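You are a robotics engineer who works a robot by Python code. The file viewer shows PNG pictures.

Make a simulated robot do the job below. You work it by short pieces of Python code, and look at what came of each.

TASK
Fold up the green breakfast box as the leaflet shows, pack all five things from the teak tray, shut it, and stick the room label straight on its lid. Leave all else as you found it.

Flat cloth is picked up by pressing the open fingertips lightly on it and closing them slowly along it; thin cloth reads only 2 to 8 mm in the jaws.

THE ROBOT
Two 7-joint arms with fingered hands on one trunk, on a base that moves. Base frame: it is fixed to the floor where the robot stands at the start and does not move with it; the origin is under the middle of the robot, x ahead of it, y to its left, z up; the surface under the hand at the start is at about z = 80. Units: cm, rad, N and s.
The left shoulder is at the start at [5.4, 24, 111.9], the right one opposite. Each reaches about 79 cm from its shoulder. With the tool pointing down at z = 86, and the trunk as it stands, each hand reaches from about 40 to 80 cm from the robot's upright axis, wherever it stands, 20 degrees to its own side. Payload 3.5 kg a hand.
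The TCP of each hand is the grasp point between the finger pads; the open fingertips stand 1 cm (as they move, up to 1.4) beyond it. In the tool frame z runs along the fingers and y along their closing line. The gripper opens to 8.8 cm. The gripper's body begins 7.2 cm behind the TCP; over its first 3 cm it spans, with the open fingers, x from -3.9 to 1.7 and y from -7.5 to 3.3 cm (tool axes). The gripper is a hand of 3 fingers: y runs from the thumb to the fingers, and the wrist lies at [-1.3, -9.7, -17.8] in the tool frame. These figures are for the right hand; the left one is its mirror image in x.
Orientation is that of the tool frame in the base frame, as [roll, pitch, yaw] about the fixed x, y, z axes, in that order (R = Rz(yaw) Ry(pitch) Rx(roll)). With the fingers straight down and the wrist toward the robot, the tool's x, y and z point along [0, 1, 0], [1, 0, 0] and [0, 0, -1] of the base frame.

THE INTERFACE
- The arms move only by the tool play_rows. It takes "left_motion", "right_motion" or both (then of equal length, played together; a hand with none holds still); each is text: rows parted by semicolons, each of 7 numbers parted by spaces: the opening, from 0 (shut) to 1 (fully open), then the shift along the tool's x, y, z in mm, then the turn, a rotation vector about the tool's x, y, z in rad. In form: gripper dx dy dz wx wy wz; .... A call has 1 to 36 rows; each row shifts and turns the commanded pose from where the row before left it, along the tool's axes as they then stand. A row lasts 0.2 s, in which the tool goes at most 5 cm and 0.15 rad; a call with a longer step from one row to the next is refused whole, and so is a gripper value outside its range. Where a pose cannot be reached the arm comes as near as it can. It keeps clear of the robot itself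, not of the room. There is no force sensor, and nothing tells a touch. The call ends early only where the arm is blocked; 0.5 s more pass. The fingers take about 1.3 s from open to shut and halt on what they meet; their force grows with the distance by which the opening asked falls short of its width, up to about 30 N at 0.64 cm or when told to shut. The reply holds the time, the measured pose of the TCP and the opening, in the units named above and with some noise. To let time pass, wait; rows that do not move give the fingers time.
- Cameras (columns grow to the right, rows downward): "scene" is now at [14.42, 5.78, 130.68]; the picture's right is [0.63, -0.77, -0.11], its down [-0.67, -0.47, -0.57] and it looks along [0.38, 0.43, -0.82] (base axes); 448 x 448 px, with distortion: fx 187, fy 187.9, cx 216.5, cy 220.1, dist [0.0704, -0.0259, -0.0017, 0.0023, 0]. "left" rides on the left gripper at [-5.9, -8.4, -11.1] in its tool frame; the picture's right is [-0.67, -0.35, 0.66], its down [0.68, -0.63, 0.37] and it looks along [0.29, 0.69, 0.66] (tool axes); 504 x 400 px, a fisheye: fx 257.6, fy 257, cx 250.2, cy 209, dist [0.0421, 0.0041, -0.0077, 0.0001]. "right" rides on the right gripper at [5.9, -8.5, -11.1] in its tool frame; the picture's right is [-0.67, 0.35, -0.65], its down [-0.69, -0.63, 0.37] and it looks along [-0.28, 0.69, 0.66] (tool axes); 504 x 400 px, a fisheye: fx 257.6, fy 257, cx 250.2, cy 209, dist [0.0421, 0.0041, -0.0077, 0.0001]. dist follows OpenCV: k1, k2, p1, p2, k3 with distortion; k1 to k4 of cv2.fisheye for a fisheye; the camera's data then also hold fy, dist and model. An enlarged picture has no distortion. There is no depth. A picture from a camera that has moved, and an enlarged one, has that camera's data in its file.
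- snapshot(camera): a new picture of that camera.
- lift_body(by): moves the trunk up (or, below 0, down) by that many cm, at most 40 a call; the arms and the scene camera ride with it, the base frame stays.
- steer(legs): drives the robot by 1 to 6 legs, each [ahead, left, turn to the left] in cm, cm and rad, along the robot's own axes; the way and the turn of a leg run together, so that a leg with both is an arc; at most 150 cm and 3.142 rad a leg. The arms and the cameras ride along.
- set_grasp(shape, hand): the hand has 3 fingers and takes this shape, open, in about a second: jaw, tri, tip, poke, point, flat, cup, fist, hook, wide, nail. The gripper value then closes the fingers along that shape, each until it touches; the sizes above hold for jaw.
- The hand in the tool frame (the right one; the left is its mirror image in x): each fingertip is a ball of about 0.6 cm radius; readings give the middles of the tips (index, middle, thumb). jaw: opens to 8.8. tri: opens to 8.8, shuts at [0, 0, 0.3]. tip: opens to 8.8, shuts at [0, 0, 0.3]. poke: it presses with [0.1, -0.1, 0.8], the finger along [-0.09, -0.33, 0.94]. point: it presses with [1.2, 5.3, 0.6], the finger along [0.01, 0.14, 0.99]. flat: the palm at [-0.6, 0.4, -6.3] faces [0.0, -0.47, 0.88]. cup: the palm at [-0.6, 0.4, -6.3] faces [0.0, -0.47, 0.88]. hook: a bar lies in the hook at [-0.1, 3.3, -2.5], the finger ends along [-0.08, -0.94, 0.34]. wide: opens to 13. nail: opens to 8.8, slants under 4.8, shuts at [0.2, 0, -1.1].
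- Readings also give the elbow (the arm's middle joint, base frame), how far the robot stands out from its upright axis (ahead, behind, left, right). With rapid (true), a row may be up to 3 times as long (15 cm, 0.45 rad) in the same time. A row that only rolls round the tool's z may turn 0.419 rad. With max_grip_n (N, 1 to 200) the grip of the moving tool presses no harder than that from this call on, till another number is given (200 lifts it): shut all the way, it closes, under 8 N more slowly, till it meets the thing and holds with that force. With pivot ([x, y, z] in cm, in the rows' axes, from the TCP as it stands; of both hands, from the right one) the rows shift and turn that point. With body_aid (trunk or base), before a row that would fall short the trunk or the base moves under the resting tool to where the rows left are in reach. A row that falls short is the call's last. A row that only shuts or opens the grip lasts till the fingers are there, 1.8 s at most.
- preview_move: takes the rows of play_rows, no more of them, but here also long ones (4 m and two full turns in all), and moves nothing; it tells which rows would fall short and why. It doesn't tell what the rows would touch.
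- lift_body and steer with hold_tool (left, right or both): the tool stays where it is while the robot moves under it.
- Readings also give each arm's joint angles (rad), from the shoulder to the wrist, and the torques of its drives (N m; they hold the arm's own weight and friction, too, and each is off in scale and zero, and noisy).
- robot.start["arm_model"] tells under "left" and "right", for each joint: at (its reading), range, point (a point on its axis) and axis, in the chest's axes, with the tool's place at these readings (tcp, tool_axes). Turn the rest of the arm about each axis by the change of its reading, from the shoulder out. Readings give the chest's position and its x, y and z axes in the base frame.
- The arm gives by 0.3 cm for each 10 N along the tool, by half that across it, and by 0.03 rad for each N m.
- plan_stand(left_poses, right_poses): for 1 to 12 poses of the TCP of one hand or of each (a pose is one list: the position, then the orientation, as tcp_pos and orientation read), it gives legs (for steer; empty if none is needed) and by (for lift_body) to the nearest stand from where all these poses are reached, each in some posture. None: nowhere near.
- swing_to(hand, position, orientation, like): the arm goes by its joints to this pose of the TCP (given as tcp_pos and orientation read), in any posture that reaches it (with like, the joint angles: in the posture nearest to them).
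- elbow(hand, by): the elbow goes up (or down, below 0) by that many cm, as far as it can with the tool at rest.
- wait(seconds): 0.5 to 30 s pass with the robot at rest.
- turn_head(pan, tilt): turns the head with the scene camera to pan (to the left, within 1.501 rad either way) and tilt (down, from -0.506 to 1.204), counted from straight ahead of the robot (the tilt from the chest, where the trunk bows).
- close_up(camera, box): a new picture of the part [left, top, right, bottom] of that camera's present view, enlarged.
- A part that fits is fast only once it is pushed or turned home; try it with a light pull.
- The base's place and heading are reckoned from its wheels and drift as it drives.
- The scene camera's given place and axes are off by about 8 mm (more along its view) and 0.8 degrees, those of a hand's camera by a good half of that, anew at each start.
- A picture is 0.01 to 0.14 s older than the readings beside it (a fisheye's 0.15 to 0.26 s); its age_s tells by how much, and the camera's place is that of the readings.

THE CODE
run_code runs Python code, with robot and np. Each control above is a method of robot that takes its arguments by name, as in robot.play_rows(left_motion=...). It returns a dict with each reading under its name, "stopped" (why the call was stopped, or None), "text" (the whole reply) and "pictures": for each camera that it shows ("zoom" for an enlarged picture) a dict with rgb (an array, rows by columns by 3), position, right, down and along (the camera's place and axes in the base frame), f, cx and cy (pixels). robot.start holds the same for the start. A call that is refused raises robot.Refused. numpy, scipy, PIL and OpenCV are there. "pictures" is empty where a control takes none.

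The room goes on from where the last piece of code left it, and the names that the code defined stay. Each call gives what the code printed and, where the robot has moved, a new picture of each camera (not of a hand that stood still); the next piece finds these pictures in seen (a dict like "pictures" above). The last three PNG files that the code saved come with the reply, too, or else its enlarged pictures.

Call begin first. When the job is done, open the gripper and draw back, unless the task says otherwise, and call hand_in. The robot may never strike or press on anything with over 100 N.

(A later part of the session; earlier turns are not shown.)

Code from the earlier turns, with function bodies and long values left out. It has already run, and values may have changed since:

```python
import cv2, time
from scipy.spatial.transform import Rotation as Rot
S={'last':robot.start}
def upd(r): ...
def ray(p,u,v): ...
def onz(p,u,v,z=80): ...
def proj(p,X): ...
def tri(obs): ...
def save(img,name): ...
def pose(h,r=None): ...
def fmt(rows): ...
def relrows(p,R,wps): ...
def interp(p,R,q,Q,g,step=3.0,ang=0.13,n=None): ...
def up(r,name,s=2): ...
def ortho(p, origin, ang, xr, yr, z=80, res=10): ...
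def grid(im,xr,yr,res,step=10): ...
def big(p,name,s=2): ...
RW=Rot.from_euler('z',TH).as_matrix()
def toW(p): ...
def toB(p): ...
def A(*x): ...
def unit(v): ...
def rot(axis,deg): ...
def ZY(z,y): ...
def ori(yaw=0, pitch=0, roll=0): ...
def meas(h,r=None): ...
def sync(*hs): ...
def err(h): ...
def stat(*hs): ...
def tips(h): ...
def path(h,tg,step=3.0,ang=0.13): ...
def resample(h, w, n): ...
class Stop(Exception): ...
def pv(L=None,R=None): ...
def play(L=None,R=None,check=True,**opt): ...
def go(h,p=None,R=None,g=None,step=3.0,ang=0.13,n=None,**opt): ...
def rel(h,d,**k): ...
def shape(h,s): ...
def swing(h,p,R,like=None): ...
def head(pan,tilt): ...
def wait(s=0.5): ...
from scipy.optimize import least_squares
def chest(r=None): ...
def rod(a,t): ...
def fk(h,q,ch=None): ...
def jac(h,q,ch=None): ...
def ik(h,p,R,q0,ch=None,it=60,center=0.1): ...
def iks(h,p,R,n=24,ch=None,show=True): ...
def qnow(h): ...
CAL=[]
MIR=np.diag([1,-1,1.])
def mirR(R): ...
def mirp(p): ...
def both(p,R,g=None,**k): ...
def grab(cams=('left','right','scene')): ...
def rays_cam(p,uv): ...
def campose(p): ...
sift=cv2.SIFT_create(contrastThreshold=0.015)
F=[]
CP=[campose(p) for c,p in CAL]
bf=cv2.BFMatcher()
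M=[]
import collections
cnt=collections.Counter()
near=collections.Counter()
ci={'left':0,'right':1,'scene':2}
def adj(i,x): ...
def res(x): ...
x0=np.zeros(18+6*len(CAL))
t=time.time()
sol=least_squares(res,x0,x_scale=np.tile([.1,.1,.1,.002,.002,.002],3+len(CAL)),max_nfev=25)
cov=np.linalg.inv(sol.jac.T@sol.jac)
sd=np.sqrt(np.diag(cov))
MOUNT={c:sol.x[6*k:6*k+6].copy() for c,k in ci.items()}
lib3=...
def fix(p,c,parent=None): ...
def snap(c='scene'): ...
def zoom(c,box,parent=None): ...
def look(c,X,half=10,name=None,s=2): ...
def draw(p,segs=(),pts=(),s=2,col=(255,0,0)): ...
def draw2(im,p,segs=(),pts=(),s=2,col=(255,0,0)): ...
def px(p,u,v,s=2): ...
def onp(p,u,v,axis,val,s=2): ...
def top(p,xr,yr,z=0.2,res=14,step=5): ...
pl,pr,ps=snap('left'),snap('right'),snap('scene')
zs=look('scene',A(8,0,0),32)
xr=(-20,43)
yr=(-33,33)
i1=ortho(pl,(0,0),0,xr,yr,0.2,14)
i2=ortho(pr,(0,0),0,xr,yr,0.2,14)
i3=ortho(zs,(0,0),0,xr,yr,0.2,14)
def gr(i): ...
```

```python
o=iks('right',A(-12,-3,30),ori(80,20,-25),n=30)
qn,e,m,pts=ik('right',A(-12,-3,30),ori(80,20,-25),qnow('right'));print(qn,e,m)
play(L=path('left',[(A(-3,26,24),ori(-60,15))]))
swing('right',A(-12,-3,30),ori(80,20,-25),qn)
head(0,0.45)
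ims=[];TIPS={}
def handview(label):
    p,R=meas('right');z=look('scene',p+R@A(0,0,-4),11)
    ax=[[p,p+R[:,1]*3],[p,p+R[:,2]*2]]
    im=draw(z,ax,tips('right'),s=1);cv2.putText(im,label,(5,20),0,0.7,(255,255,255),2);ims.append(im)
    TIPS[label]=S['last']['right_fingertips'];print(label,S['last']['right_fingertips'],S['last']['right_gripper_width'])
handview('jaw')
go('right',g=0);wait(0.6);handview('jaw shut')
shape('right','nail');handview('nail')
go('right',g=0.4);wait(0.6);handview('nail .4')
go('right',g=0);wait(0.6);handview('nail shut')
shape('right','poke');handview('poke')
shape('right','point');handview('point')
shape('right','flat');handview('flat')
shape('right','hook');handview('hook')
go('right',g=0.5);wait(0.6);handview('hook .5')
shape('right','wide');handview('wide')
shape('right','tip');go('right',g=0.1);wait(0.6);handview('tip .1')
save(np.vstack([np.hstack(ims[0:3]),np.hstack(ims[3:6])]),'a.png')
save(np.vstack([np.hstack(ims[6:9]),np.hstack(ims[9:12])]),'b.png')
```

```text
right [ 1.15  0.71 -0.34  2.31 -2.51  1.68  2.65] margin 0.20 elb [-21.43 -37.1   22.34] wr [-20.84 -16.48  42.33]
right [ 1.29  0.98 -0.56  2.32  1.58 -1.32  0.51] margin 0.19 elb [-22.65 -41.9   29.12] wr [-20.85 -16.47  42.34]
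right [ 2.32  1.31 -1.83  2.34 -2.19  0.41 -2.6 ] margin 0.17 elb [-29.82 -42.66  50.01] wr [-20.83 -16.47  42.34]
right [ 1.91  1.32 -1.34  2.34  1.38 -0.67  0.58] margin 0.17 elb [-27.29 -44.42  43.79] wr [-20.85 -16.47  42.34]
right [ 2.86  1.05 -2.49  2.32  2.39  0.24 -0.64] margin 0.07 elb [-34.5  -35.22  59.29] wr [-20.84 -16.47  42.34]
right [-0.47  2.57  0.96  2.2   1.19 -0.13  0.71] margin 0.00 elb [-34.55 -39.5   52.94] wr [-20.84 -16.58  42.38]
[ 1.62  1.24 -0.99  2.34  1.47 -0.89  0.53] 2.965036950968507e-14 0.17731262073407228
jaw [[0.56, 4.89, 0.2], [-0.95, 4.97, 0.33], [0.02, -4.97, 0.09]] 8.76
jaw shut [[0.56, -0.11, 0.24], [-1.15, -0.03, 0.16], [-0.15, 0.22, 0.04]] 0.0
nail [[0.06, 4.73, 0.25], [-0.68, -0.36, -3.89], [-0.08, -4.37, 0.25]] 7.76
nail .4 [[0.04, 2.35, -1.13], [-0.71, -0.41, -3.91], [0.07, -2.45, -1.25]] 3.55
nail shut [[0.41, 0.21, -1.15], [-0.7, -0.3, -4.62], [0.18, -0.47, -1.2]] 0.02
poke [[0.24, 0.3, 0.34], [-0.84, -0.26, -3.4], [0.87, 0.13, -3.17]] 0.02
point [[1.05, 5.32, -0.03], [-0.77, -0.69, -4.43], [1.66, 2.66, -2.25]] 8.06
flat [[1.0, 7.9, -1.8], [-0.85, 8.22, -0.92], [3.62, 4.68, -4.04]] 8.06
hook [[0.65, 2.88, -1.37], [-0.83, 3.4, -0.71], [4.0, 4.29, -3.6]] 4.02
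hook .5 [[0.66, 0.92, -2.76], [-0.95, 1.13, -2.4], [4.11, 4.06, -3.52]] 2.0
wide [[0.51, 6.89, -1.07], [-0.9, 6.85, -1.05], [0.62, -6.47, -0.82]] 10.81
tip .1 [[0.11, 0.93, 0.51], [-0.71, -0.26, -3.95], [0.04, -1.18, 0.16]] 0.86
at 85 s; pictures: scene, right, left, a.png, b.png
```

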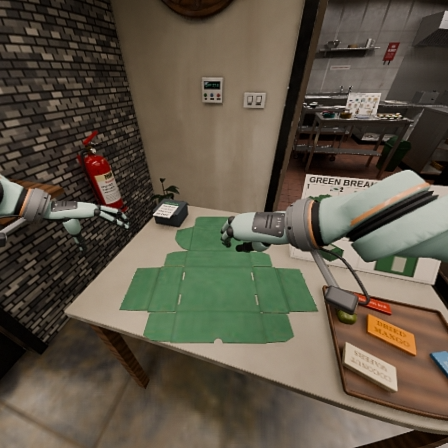

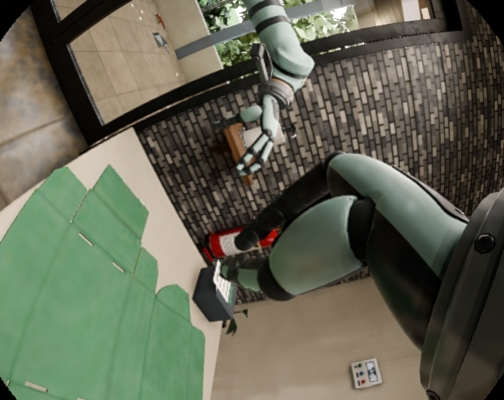

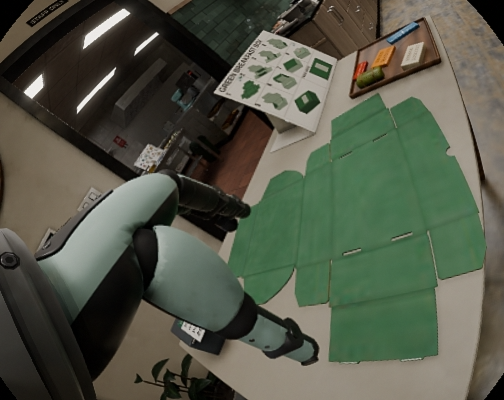

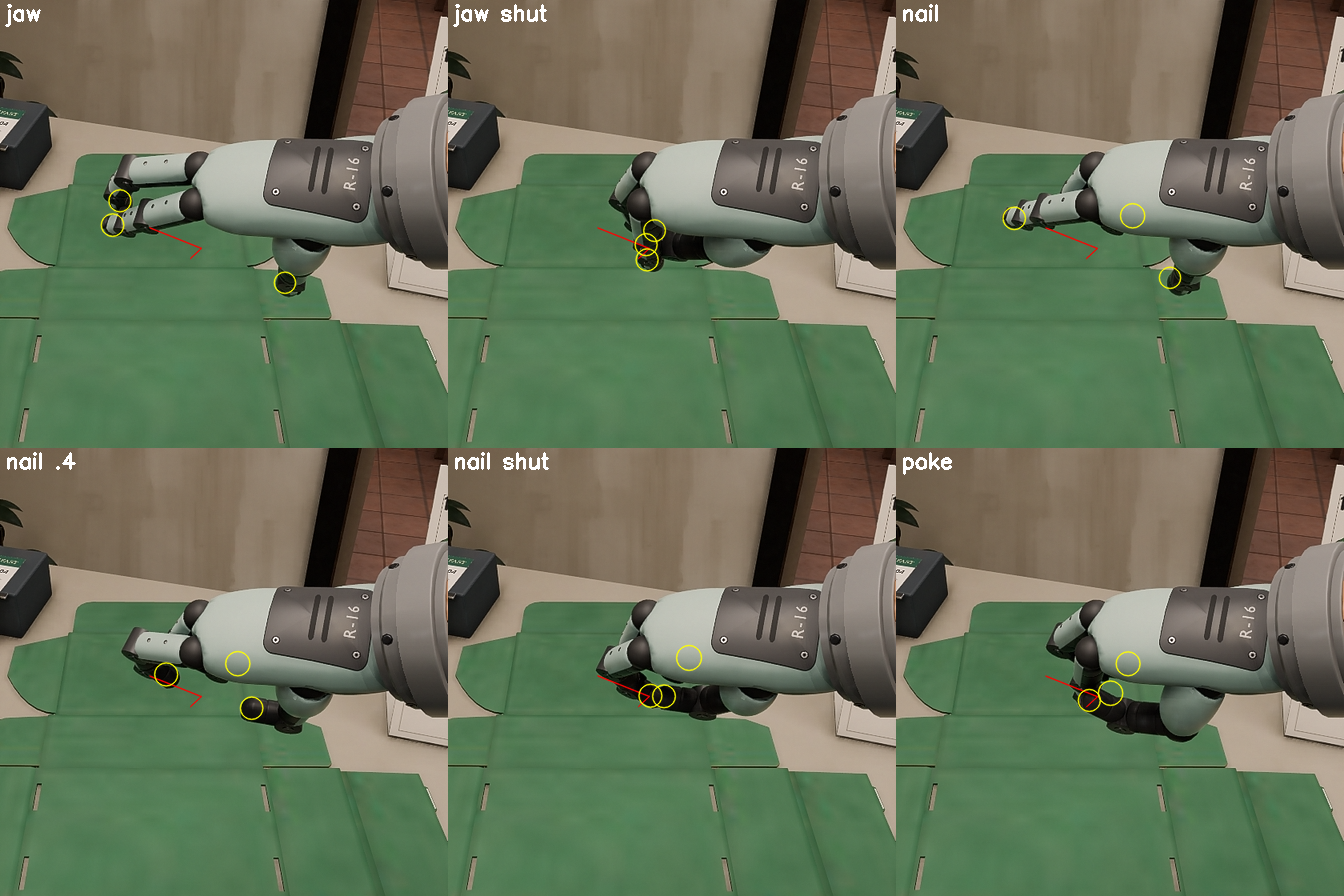

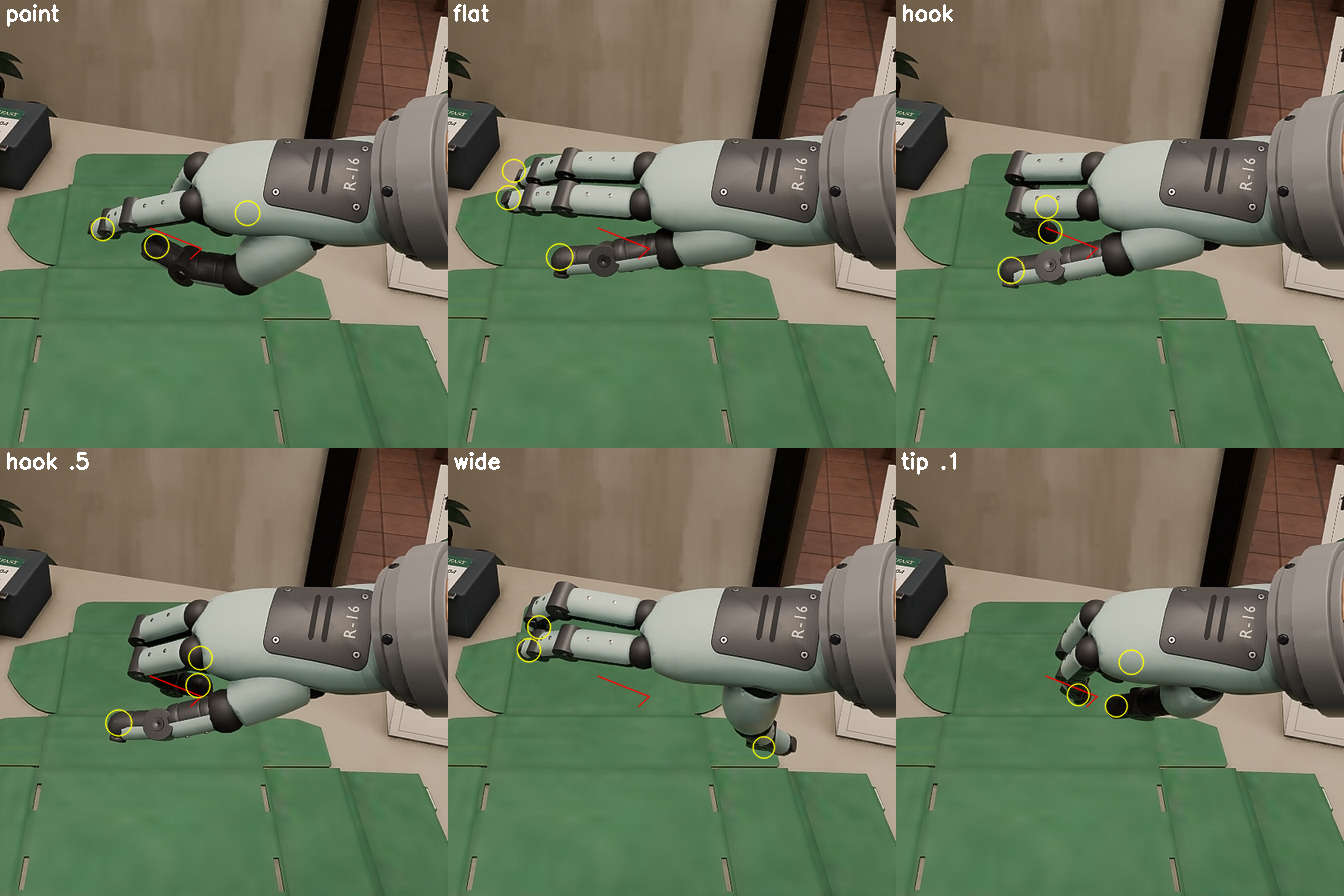

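```python
for rr in (25,35,45):
  for pp in (20,):
    R=ori(80,pp,rr);print(rr,R[:,0]);
R=ori(85,15,-0)
Rt=rot('y',-35)@ori(90,20,0);print(Rt[:,0]);Rt2=rot('y',35)@ori(90,20,0);print(Rt2[:,0])
Rv=Rt if Rt[2,0]>0 else Rt2
print(pv(R=path('right',[(A(-12,-3,32),Rv)])))
iks('right',A(-12,-3,32),Rv);print(snap()['position'])
```

```text
25 [-0.92  0.02  0.4 ]
35 [-0.84 -0.05  0.54]
45 [-0.74 -0.12  0.66]
[-0.82  0.   -0.57]
[-0.82  0.    0.57]
every row is in reach
right fingertips at the last pose, as now bent (base frame): [[26.8, 16.9, 112.0], [30.7, 16.4, 114.6], [27.9, 15.1, 111.5]]
right [ 1.98  1.1  -1.6   1.64 -0.46  1.21  2.11] margin 0.88 elb [-22.86 -39.14  43.97] wr [ -3.28 -18.19  42.24]
right [ 2.33  1.02 -2.11  1.63 -2.51 -1.24 -0.69] margin 0.36 elb [-24.57 -35.59  50.53] wr [ -3.27 -18.18  42.26]
right [ 1.26  0.61 -0.32  1.61  2.61 -1.88  0.61] margin 0.25 elb [-19.13 -33.24  23.62] wr [ -3.28 -18.19  42.25]
[-36.14   0.01  53.61]
at 85 s; pictures: scene
```

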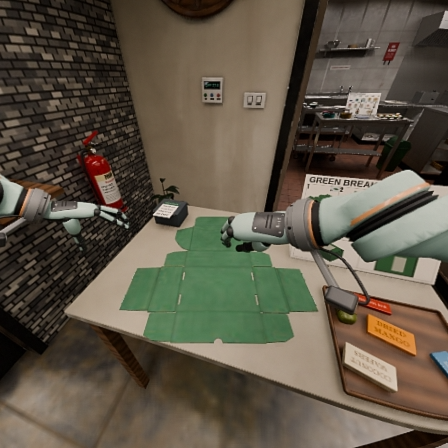

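```python
Rv=rot('y',45)@ori(90,10,0)
go('right',A(-14,-1,32),Rv)
ims=[]
def handview(label,half=8.5):
    p,R=meas('right');z=look('scene',p+R@A(0,1,-3.5),half)
    ax=[[p,p+R[:,1]*3],[p,p+R[:,2]*2]]
    im=draw(z,ax,tips('right'),s=1.25);cv2.putText(im,label,(5,20),0,0.7,(255,255,255),2);ims.append(im)
    TIPS[label]=S['last']['right_fingertips'];print(label,S['last']['right_fingertips'],S['last']['right_gripper_width'])
handview('tip .1')
shape('right','jaw');handview('jaw')
go('right',g=0.15);wait(0.6);handview('jaw .15')
shape('right','nail');go('right',g=0.55);wait(0.6);handview('nail .55')
go('right',g=0.25);wait(0.6);handview('nail .25')
shape('right','poke');handview('poke')
shape('right','point');handview('point')
shape('right','flat');handview('flat')
shape('right','hook');handview('hook')
shape('right','cup');handview('cup')
shape('right','wide');wait(0.5);handview('wide')
shape('right','jaw');go('right',g=0.5);wait(0.6);handview('jaw .5')
for k,n in enumerate('abc'): save(np.vstack([np.hstack(ims[4*k:4*k+2]),np.hstack(ims[4*k+2:4*k+4])]),n+'.png')
```

```text
tip .1 [[0.11, 0.93, 0.51], [-0.71, -0.26, -3.95], [0.04, -1.18, 0.16]] 0.87
jaw [[0.44, 4.65, 0.28], [-0.93, 4.5, 0.37], [-0.05, -4.87, 0.08]] 8.08
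jaw .15 [[0.43, 1.3, 0.37], [-0.95, 1.28, 0.35], [0.01, -1.3, 0.38]] 1.39
nail .55 [[0.04, 3.02, -0.99], [-0.83, -0.29, -3.95], [0.08, -3.0, -1.17]] 4.91
nail .25 [[0.24, 1.65, -0.95], [-0.83, -0.29, -3.95], [0.06, -1.77, -1.08]] 2.13
poke [[0.16, 0.46, 0.42], [-0.77, -0.27, -3.47], [0.9, 0.21, -3.26]] 0.01
point [[1.08, 5.13, 0.2], [-0.81, -0.6, -4.46], [1.53, 2.74, -2.26]] 0.01
flat [[0.84, 7.86, -1.68], [-0.93, 8.2, -0.9], [3.53, 4.71, -3.84]] 0.01
hook [[0.69, 3.03, -1.19], [-0.92, 3.43, -0.59], [4.2, 4.24, -3.63]] 3.98
cup [[1.65, 8.11, -2.1], [-0.82, 8.83, -1.68], [4.53, 3.56, -3.11]] 5.35
wide [[0.54, 7.07, -1.38], [-0.94, 7.07, -1.17], [0.05, -7.01, -1.36]] 12.95
jaw .5 [[0.44, 2.79, 0.28], [-0.9, 2.82, 0.31], [0.01, -2.81, 0.15]] 4.36
at 108 s; pictures: scene, right, a.png, b.png, c.png
```

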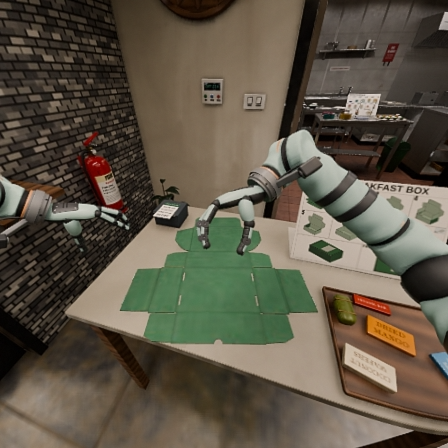

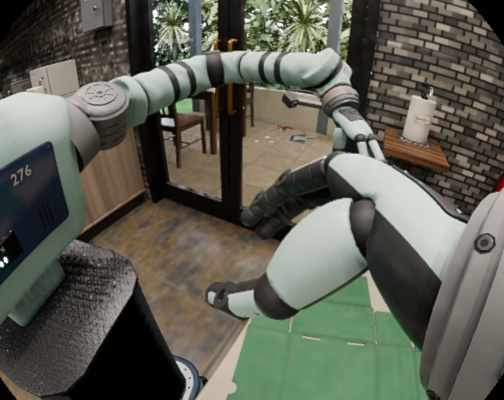

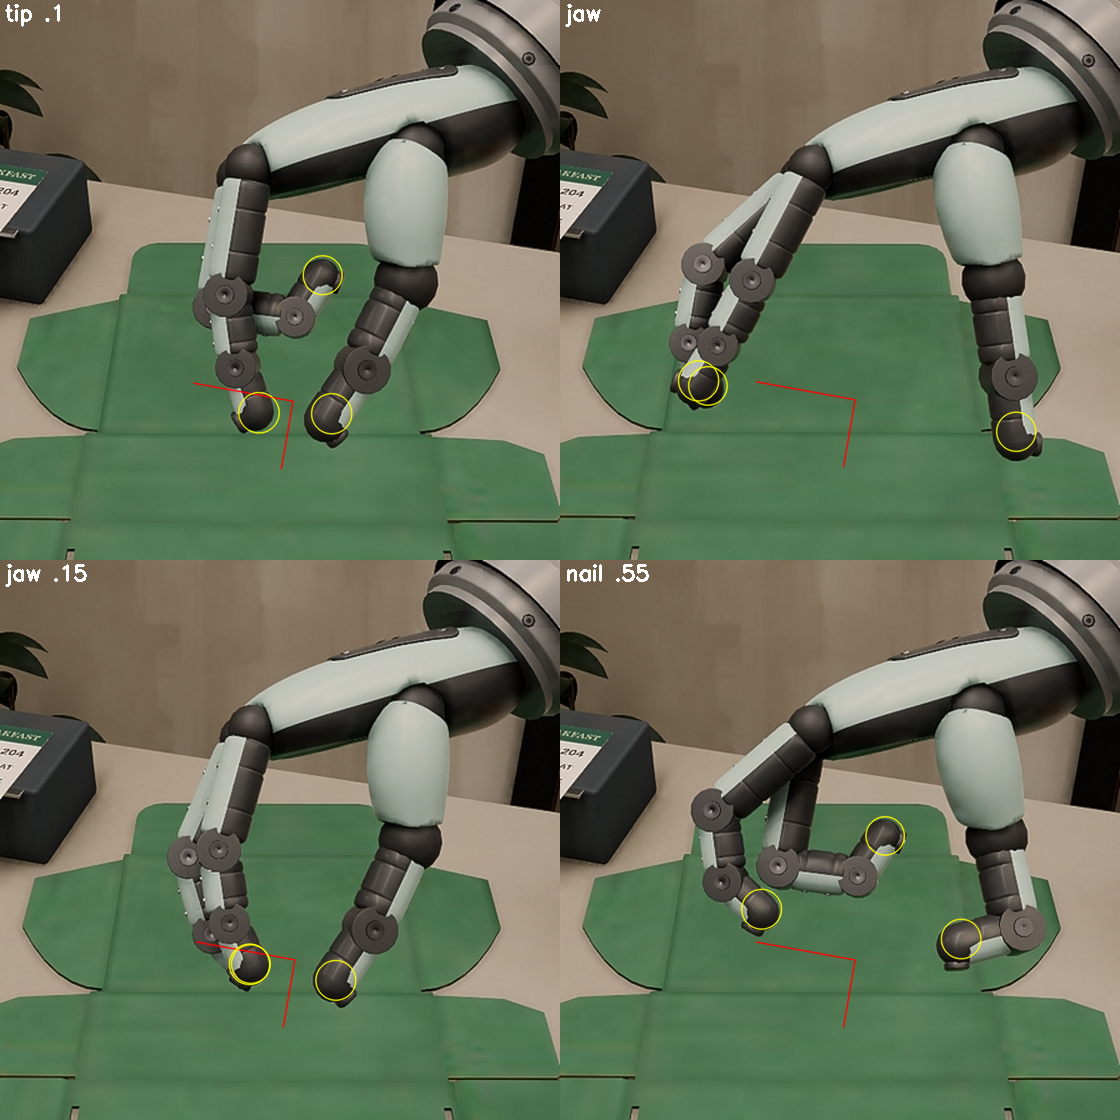

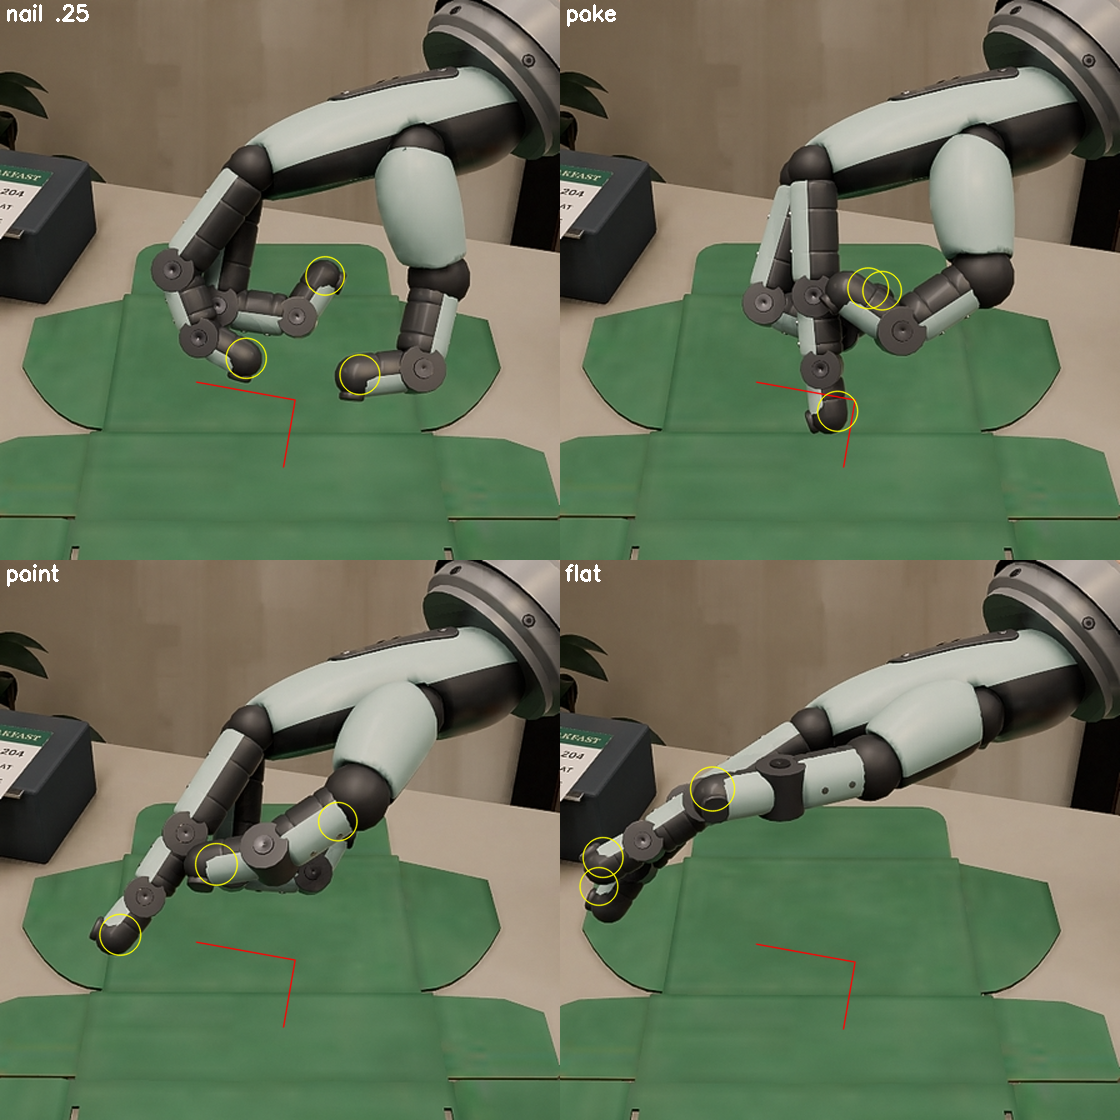

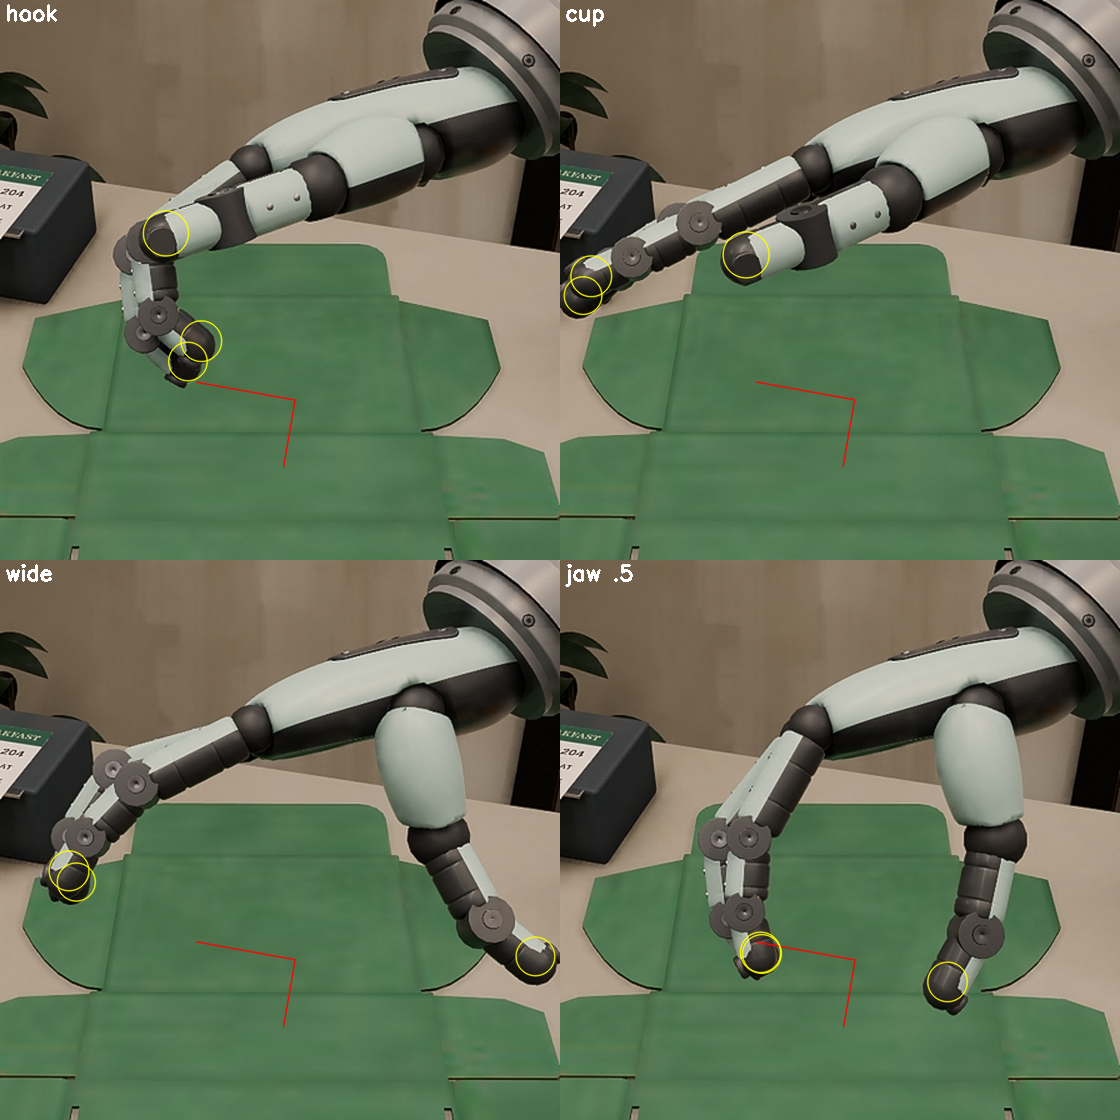

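```python
print('L');iks('left',A(0,5,1),ori(-80,10));
print('R0');iks('right',A(-14,-5,0),ori(0,5));
print('R20');iks('right',A(-14,-5,0),ori(20,5));
print('R end');iks('right',A(-2,-5,7),ori(0,5));
print('R end2');iks('right',A(-2,-5,9),ori(0,40));
print(chest(),S['last']['trunk travel left (down, up)'])
```

```text
L
left [ 1.23  0.75 -1.18  1.37 -1.48  0.87  2.04] margin 0.96 elb [-21.69  36.6   22.78] wr [-0.94 17.65 16.83]
left [ 0.92  0.48 -0.54  1.35  1.76 -1.39 -0.45] margin 0.88 elb [-25.3   32.51  13.46] wr [-0.95 17.65 16.83]
left [ 1.62  0.78 -1.85  1.37 -0.51  0.52  1.65] margin 0.72 elb [-18.78  34.18  32.12] wr [-0.94 17.65 16.83]
left [ 1.89  0.62 -2.35  1.36 -2.37 -0.57 -1.93] margin 0.22 elb [-17.49  28.48  37.67] wr [-0.94 17.64 16.84]
R0
right [ 0.29  0.03 -0.61  2.17  0.29 -2.02  1.25] margin 0.34 elb [-42.92 -22.94   1.61] wr [-25.21  -6.26  16.87]
right [ 0.61  0.4  -0.89  2.18  0.71 -2.21  1.87] margin 0.33 elb [-32.97 -31.77   6.18] wr [-25.21  -6.27  16.87]
right [ 0.93  0.6  -1.19  2.2   2.56  2.17 -2.39] margin 0.30 elb [-25.4  -34.83  13.77] wr [-25.2   -6.28  16.88]
right [ 0.11 -0.25 -0.48  2.16  2.04  1.8   2.85] margin 0.15 elb [-48.34 -15.32   2.45] wr [-25.21  -6.27  16.87]
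R20
right [ 0.35  0.24 -0.59  2.22  0.59 -1.86  1.03] margin 0.30 elb [-40.33 -28.87   2.52] wr [-24.1  -10.02  16.87]
right [ 0.89  0.73 -1.15  2.24  0.78 -1.72  1.74] margin 0.27 elb [-26.73 -38.55  14.88] wr [-24.1  -10.02  16.87]
R end
right [ 1.35  0.72 -1.23  1.91  1.14 -1.78  2.06] margin 0.61 elb [-19.22 -34.32  25.25] wr [-13.21  -6.27  23.87]
right [ 0.75  0.12 -0.43  1.88  0.66 -2.13  1.37] margin 0.52 elb [-29.37 -23.3    7.34] wr [-13.21  -6.26  23.87]
right [ 2.01  0.68 -2.03  1.91 -2.63  1.2  -1.43] margin 0.23 elb [-17.83 -28.06  42.01] wr [-13.2   -6.27  23.88]
right [ 0.64 -0.25 -0.16  1.87  2.09  1.99  2.72] margin 0.15 elb [-34.52 -13.94   6.21] wr [-13.21  -6.27  23.87]
R end2
right [ 0.47  0.16 -0.62  2.04 -0.24 -1.4   1.2 ] margin 0.48 elb [-37.17 -25.87   3.18] wr [-20.86  -6.26  16.39]
right [ 0.8   0.51 -0.97  2.05  0.07 -1.76  1.79] margin 0.46 elb [-28.11 -33.37  10.25] wr [-20.86  -6.26  16.39]
right [ 1.1   0.66 -1.29  2.06  2.2   1.95 -2.19] margin 0.45 elb [-22.46 -34.91  18.02] wr [-20.86  -6.28  16.4 ]
right [ 2.18  0.28 -2.43  2.04  1.01 -1.84 -2.87] margin 0.13 elb [-18.82 -15.97  43.35] wr [-20.86  -6.28  16.39]
(array([-52.73,  -0.02,  31.98]), array([[ 0.98, -0.01,  0.18],
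       [ 0.01,  1.  ,  0.  ],
       [-0.18, -0.  ,  0.98]])) [-19.8, 25.7]
at 108 s; pictures: none, as the robot has not moved
```

```python
def sw(h,p,R,q0):
    qn,e,m,pts=ik(h,np.array(p,float),R,q0);print('sw',h,qn,'e %.2f m %.2f'%(e,m),'elb',pts[3])
    if e>0.5: raise Stop('ik')
    return swing(h,p,R,qn)
QL=[1.3,0.75,-1.25,1.37,-1.48,0.87,2.04]
shape('left','poke');shape('right','nail')
go('right',A(-12,-14,24),ori(60,10),g=0.55)
sw('right',A(-13,-7,14),ori(10,5),[1.1,0.7,-1.2,2.1,0.9,-1.8,1.9])
sw('left',A(0,7,14),ori(-80,10),QL)
play(L=path('left',[(A(0,5.5,3),None)]),R=path('right',[(A(-14.3,-5,2),ori(0,5))]))
head(0,0.8)
stat();print(tips('left'),tips('right'))
z=look('scene',A(-8,0,1),14,'a.png')
z=look('right',tips('right')[2],5,'b.png')
```

```text
sw right [ 1.56  0.95 -1.31  2.41  1.39 -1.88  2.26] e 0.00 m 0.10 elb [-20.2  -38.58  33.35]
sw left [ 1.54  0.97 -1.34  1.53 -1.23  0.9   2.11] e 0.00 m 0.89 elb [-21.4   39.5   33.38]
left p [0.13 5.35 2.95] z [ 0.03 -0.17 -0.98] y [ 0.17 -0.97  0.17] err [ 0.13 -0.15 -0.05] [-0.06 -0.01  0.03] w 0.0 
    q [ 1.37  0.83 -1.37  1.42 -1.25  0.75  2.04] elb [-20.95  37.41  27.25]
right p [-14.27  -4.97   2.21] z [ 0.09 -0.   -1.  ] y [1.   0.   0.09] err [0.03 0.03 0.21] [-0.17  0.04  0.18] w 4.83 
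    q [ 1.35  0.7  -1.53  2.26  1.13 -2.06  2.6 ] elb [-19.46 -33.69  24.28]
[[-0.04  5.17  2.63]
 [ 0.8   6.53  6.75]
 [-0.54  6.    6.4 ]] [[-11.35  -4.91   3.41]
 [-14.83  -5.76   6.08]
 [-17.47  -5.06   3.03]]
at 121 s; pictures: scene, right, left, a.png, b.png
```

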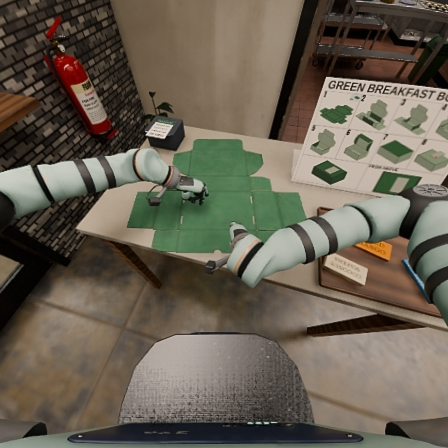

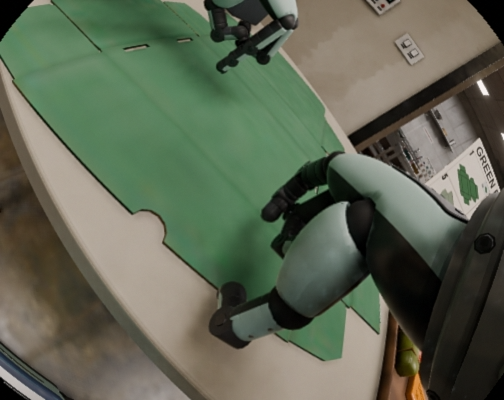

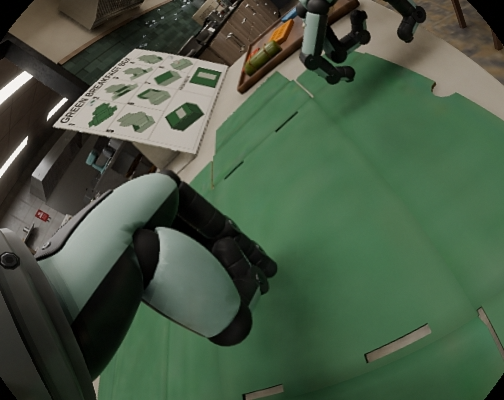

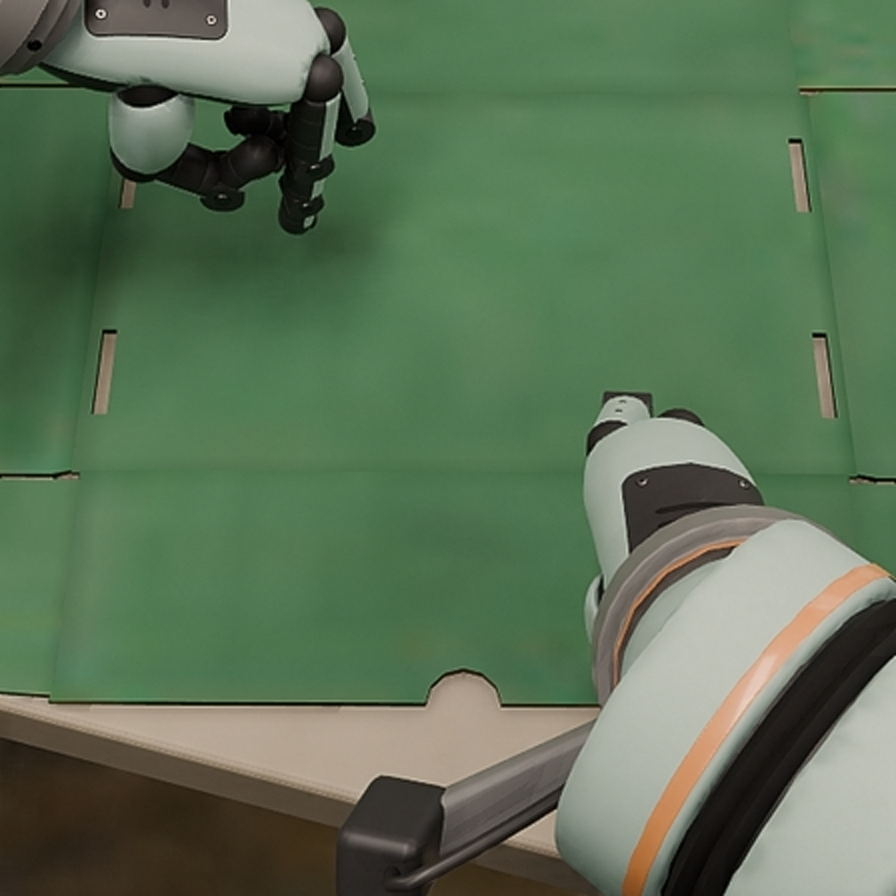

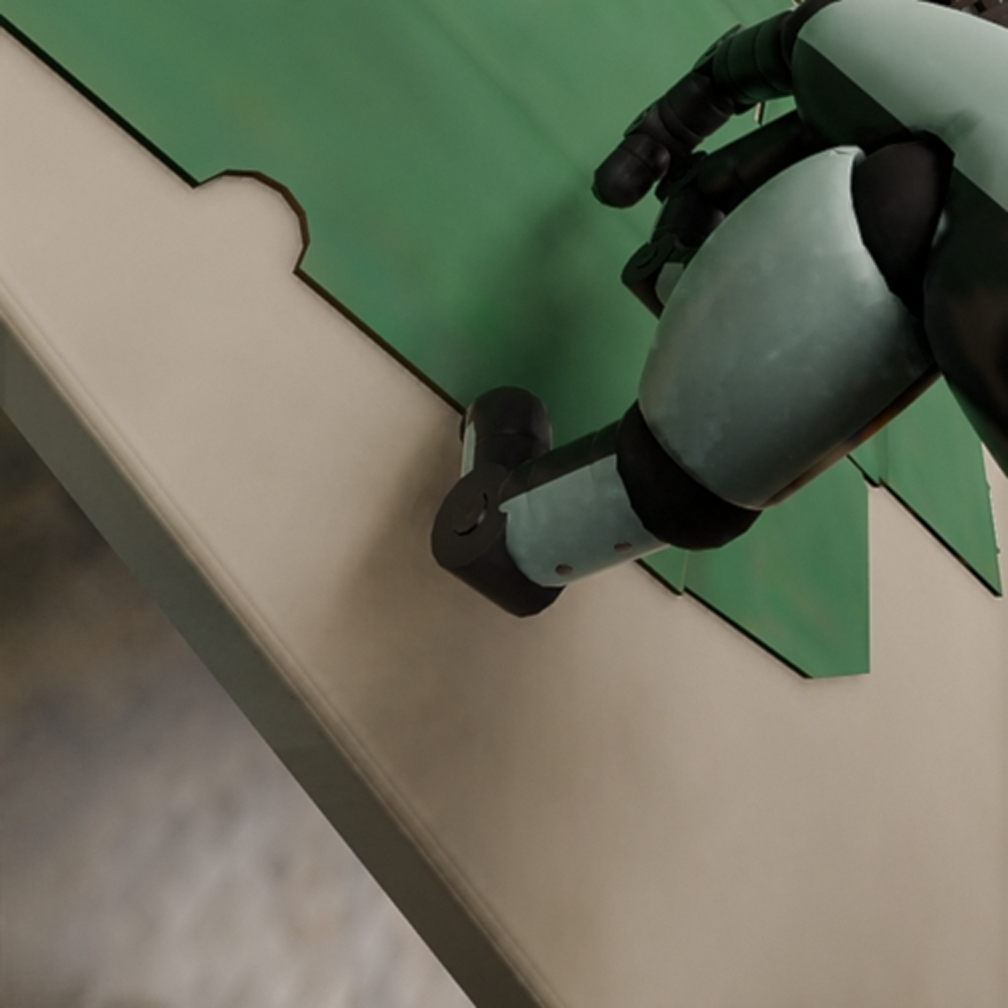

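```python
def ft(h): return np.array(S['last'][h+'_fingertips'])
def tq(h): return np.array(S['last'][h+'_joint torques'])
go('left',A(0,5.5,1.6))
for z_ in (1.3,1.15,1.0,0.85,0.7):
    go('left',A(0,5.5,z_));print(z_,err('left')[0],ft('left')[0],tips('left')[0],tq('left'))
go('right',A(-14.3,-5,0.6))
for z_ in (0.3,0.15,0.0,-0.15):
    go('right',A(-14.3,-5,z_));print(z_,err('right')[0],ft('right')[2],tips('right')[2],tq('right'))
z=look('right',tips('right')[2],4,'b.png')
z=look('left',tips('right')[2],4,'a.png')
```

```text
1.3 [ 0.18 -0.08 -0.11] [-0.2   0.09  0.34] [0.   5.24 0.87] [20.35  4.43  4.92  0.25  0.42 -0.09  0.05]
1.15 [ 0.11 -0.05  0.04] [-0.24 -0.01  0.27] [-0.12  5.37  0.92] [19.39  4.29  4.71 -0.1   0.04 -0.14  0.  ]
1.0 [ 0.11 -0.05  0.18] [-0.24 -0.01  0.27] [-0.12  5.37  0.91] [17.6   4.18  3.97 -0.31 -0.19 -0.16 -0.08]
0.85 [ 0.12 -0.06  0.33] [-0.24 -0.01  0.27] [-0.11  5.36  0.91] [16.11  4.16  3.23 -0.56 -0.42  0.02 -0.11]
0.7 [ 0.12 -0.09  0.47] [-0.19 -0.03  0.1 ] [-0.07  5.39  1.07] [13.57  3.8   1.92 -0.38 -0.79  0.16 -0.14]
0.3 [-0.06  0.08  0.12] [-0.09 -3.12 -1.09] [-17.56  -5.02   1.23] [ 7.75  2.23  5.21  1.77 -0.58 -0.4   0.12]
0.15 [0.09 0.09 0.05] [-0.09 -3.12 -1.09] [-17.42  -5.01   1.01] [ 7.43  2.76  5.05  1.98 -0.55 -0.42  0.17]
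0.0 [ 0.04 -0.16  0.06] [-0.09 -3.12 -1.09] [-17.46  -5.26   0.87] [ 7.35  2.68  5.09  2.33 -0.58 -0.42  0.15]
-0.15 [-0.04  0.03  0.06] [-0.02 -2.99 -1.06] [-17.41  -5.01   0.71] [ 7.16  3.03  4.89  2.2  -0.42 -0.12  0.07]
at 128 s; pictures: scene, right, left, b.png, a.png
```

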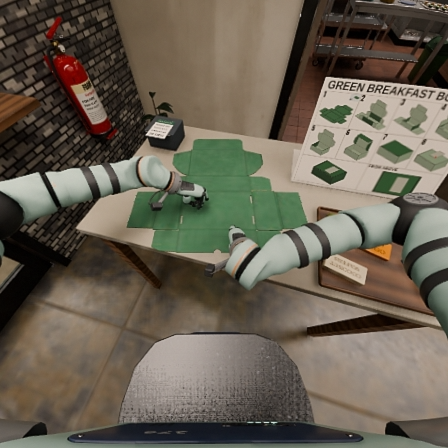

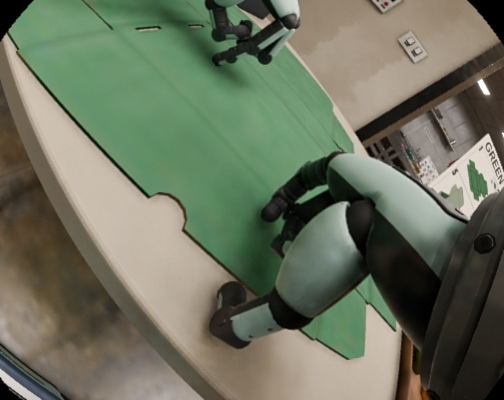

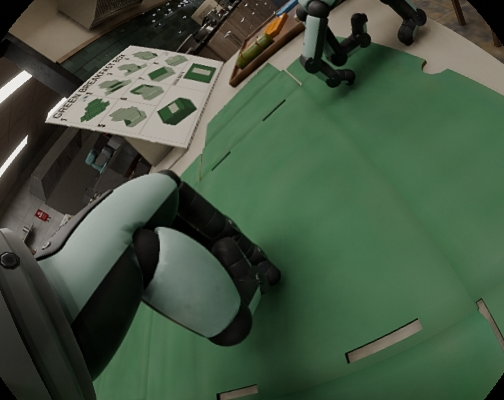

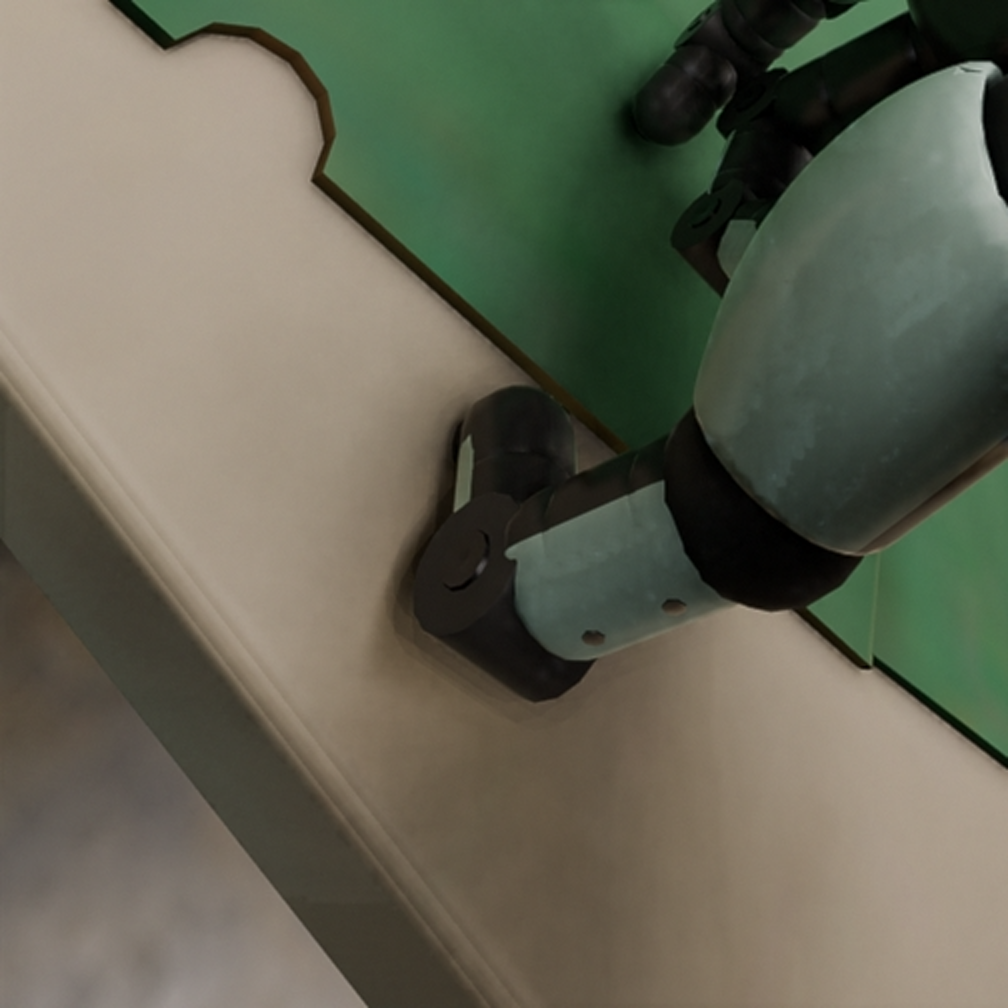

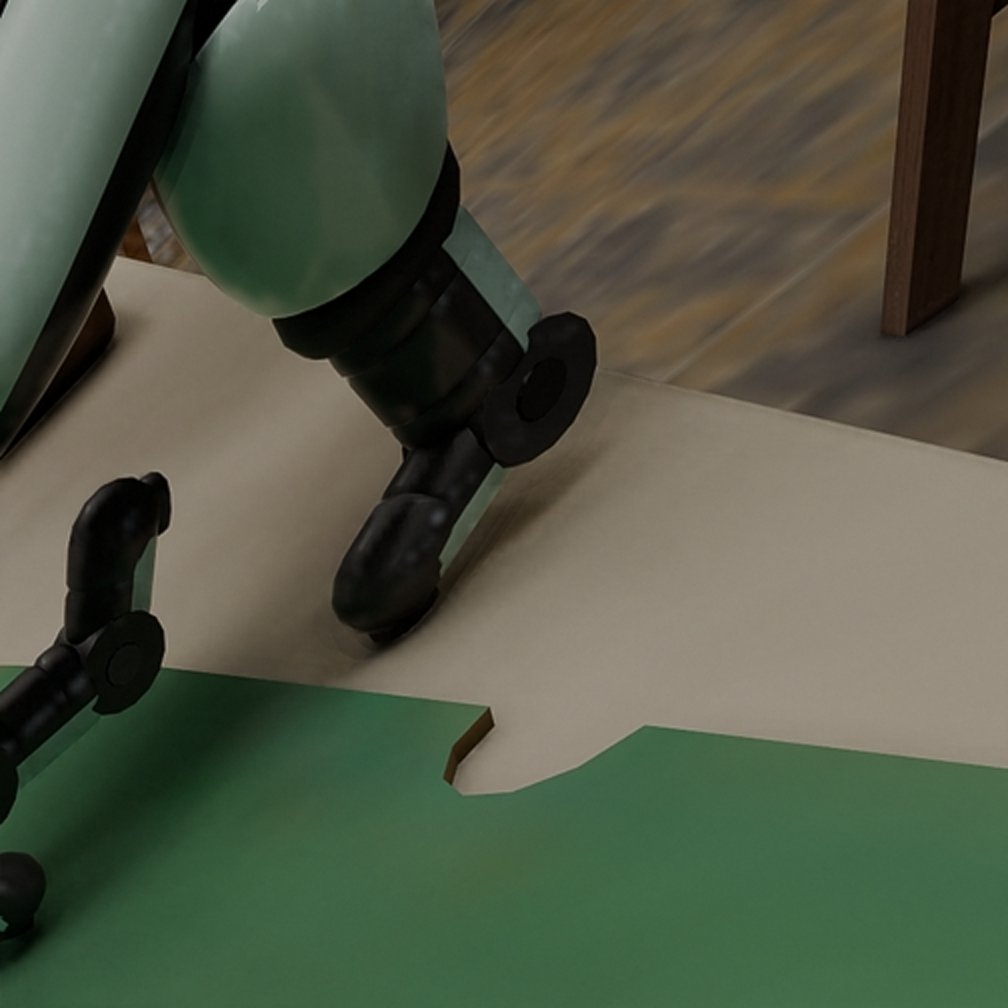

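```python
go('left',A(0,5.5,0.9))
for z_ in (-0.25,-0.33):
    go('right',A(-14.3,-5,z_));print(z_,err('right')[0],ft('right')[[0,2]].ravel(),tips('right')[[0,2]].ravel(),tq('right'))
ims=[]
for x_ in (-13.8,-13.5,-13.2,-12.9):
    go('right',A(x_,-5,-0.3));print(x_,err('right')[0],ft('right')[2],tips('right')[2],tq('right'))
    ims.append(look('left',tips('right')[2],3)['rgb'])
save(np.vstack([np.hstack(ims[:2]),np.hstack(ims[2:])]),'a.png')
z=look('right',tips('right')[2],4,'b.png')
```

```text
-0.25 [-0.02  0.05  0.18] [ 0.04  3.01 -0.94  0.   -3.11 -1.1 ] [-11.4   -4.89   1.13 -17.51  -4.96   0.76] [6.75 2.32 4.17 1.6  0.15 0.06 0.01]
-0.33 [-0.02  0.01  0.26] [ 0.04  3.01 -0.94  0.   -3.11 -1.1 ] [-11.4   -4.93   1.12 -17.51  -5.     0.77] [ 5.51  3.08  3.11  1.57  0.39  0.14 -0.05]
-13.8 [ 0.1  -0.06  0.23] [-0.03 -3.19 -1.16] [-16.98  -5.1    0.83] [ 6.69  3.16  4.    1.13 -0.46 -0.4   0.09]
-13.5 [-0.11  0.06  0.26] [ 0.05 -3.11 -1.04] [-16.8   -4.9    0.74] [ 6.71  2.83  4.16  1.2  -0.58 -0.45  0.15]
-13.2 [-0.05 -0.01  0.16] [ 0.05 -3.11 -1.04] [-16.43  -4.97   0.64] [ 7.12  3.39  4.61  1.11 -0.58 -0.52  0.09]
-12.9 [-0.08 -0.07  0.1 ] [ 0.02 -3.01 -1.13] [-16.08  -5.06   0.67] [ 7.59  3.63  4.79  0.86 -0.89 -0.5   0.17]
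at 132 s; pictures: scene, right, a.png, b.png
```

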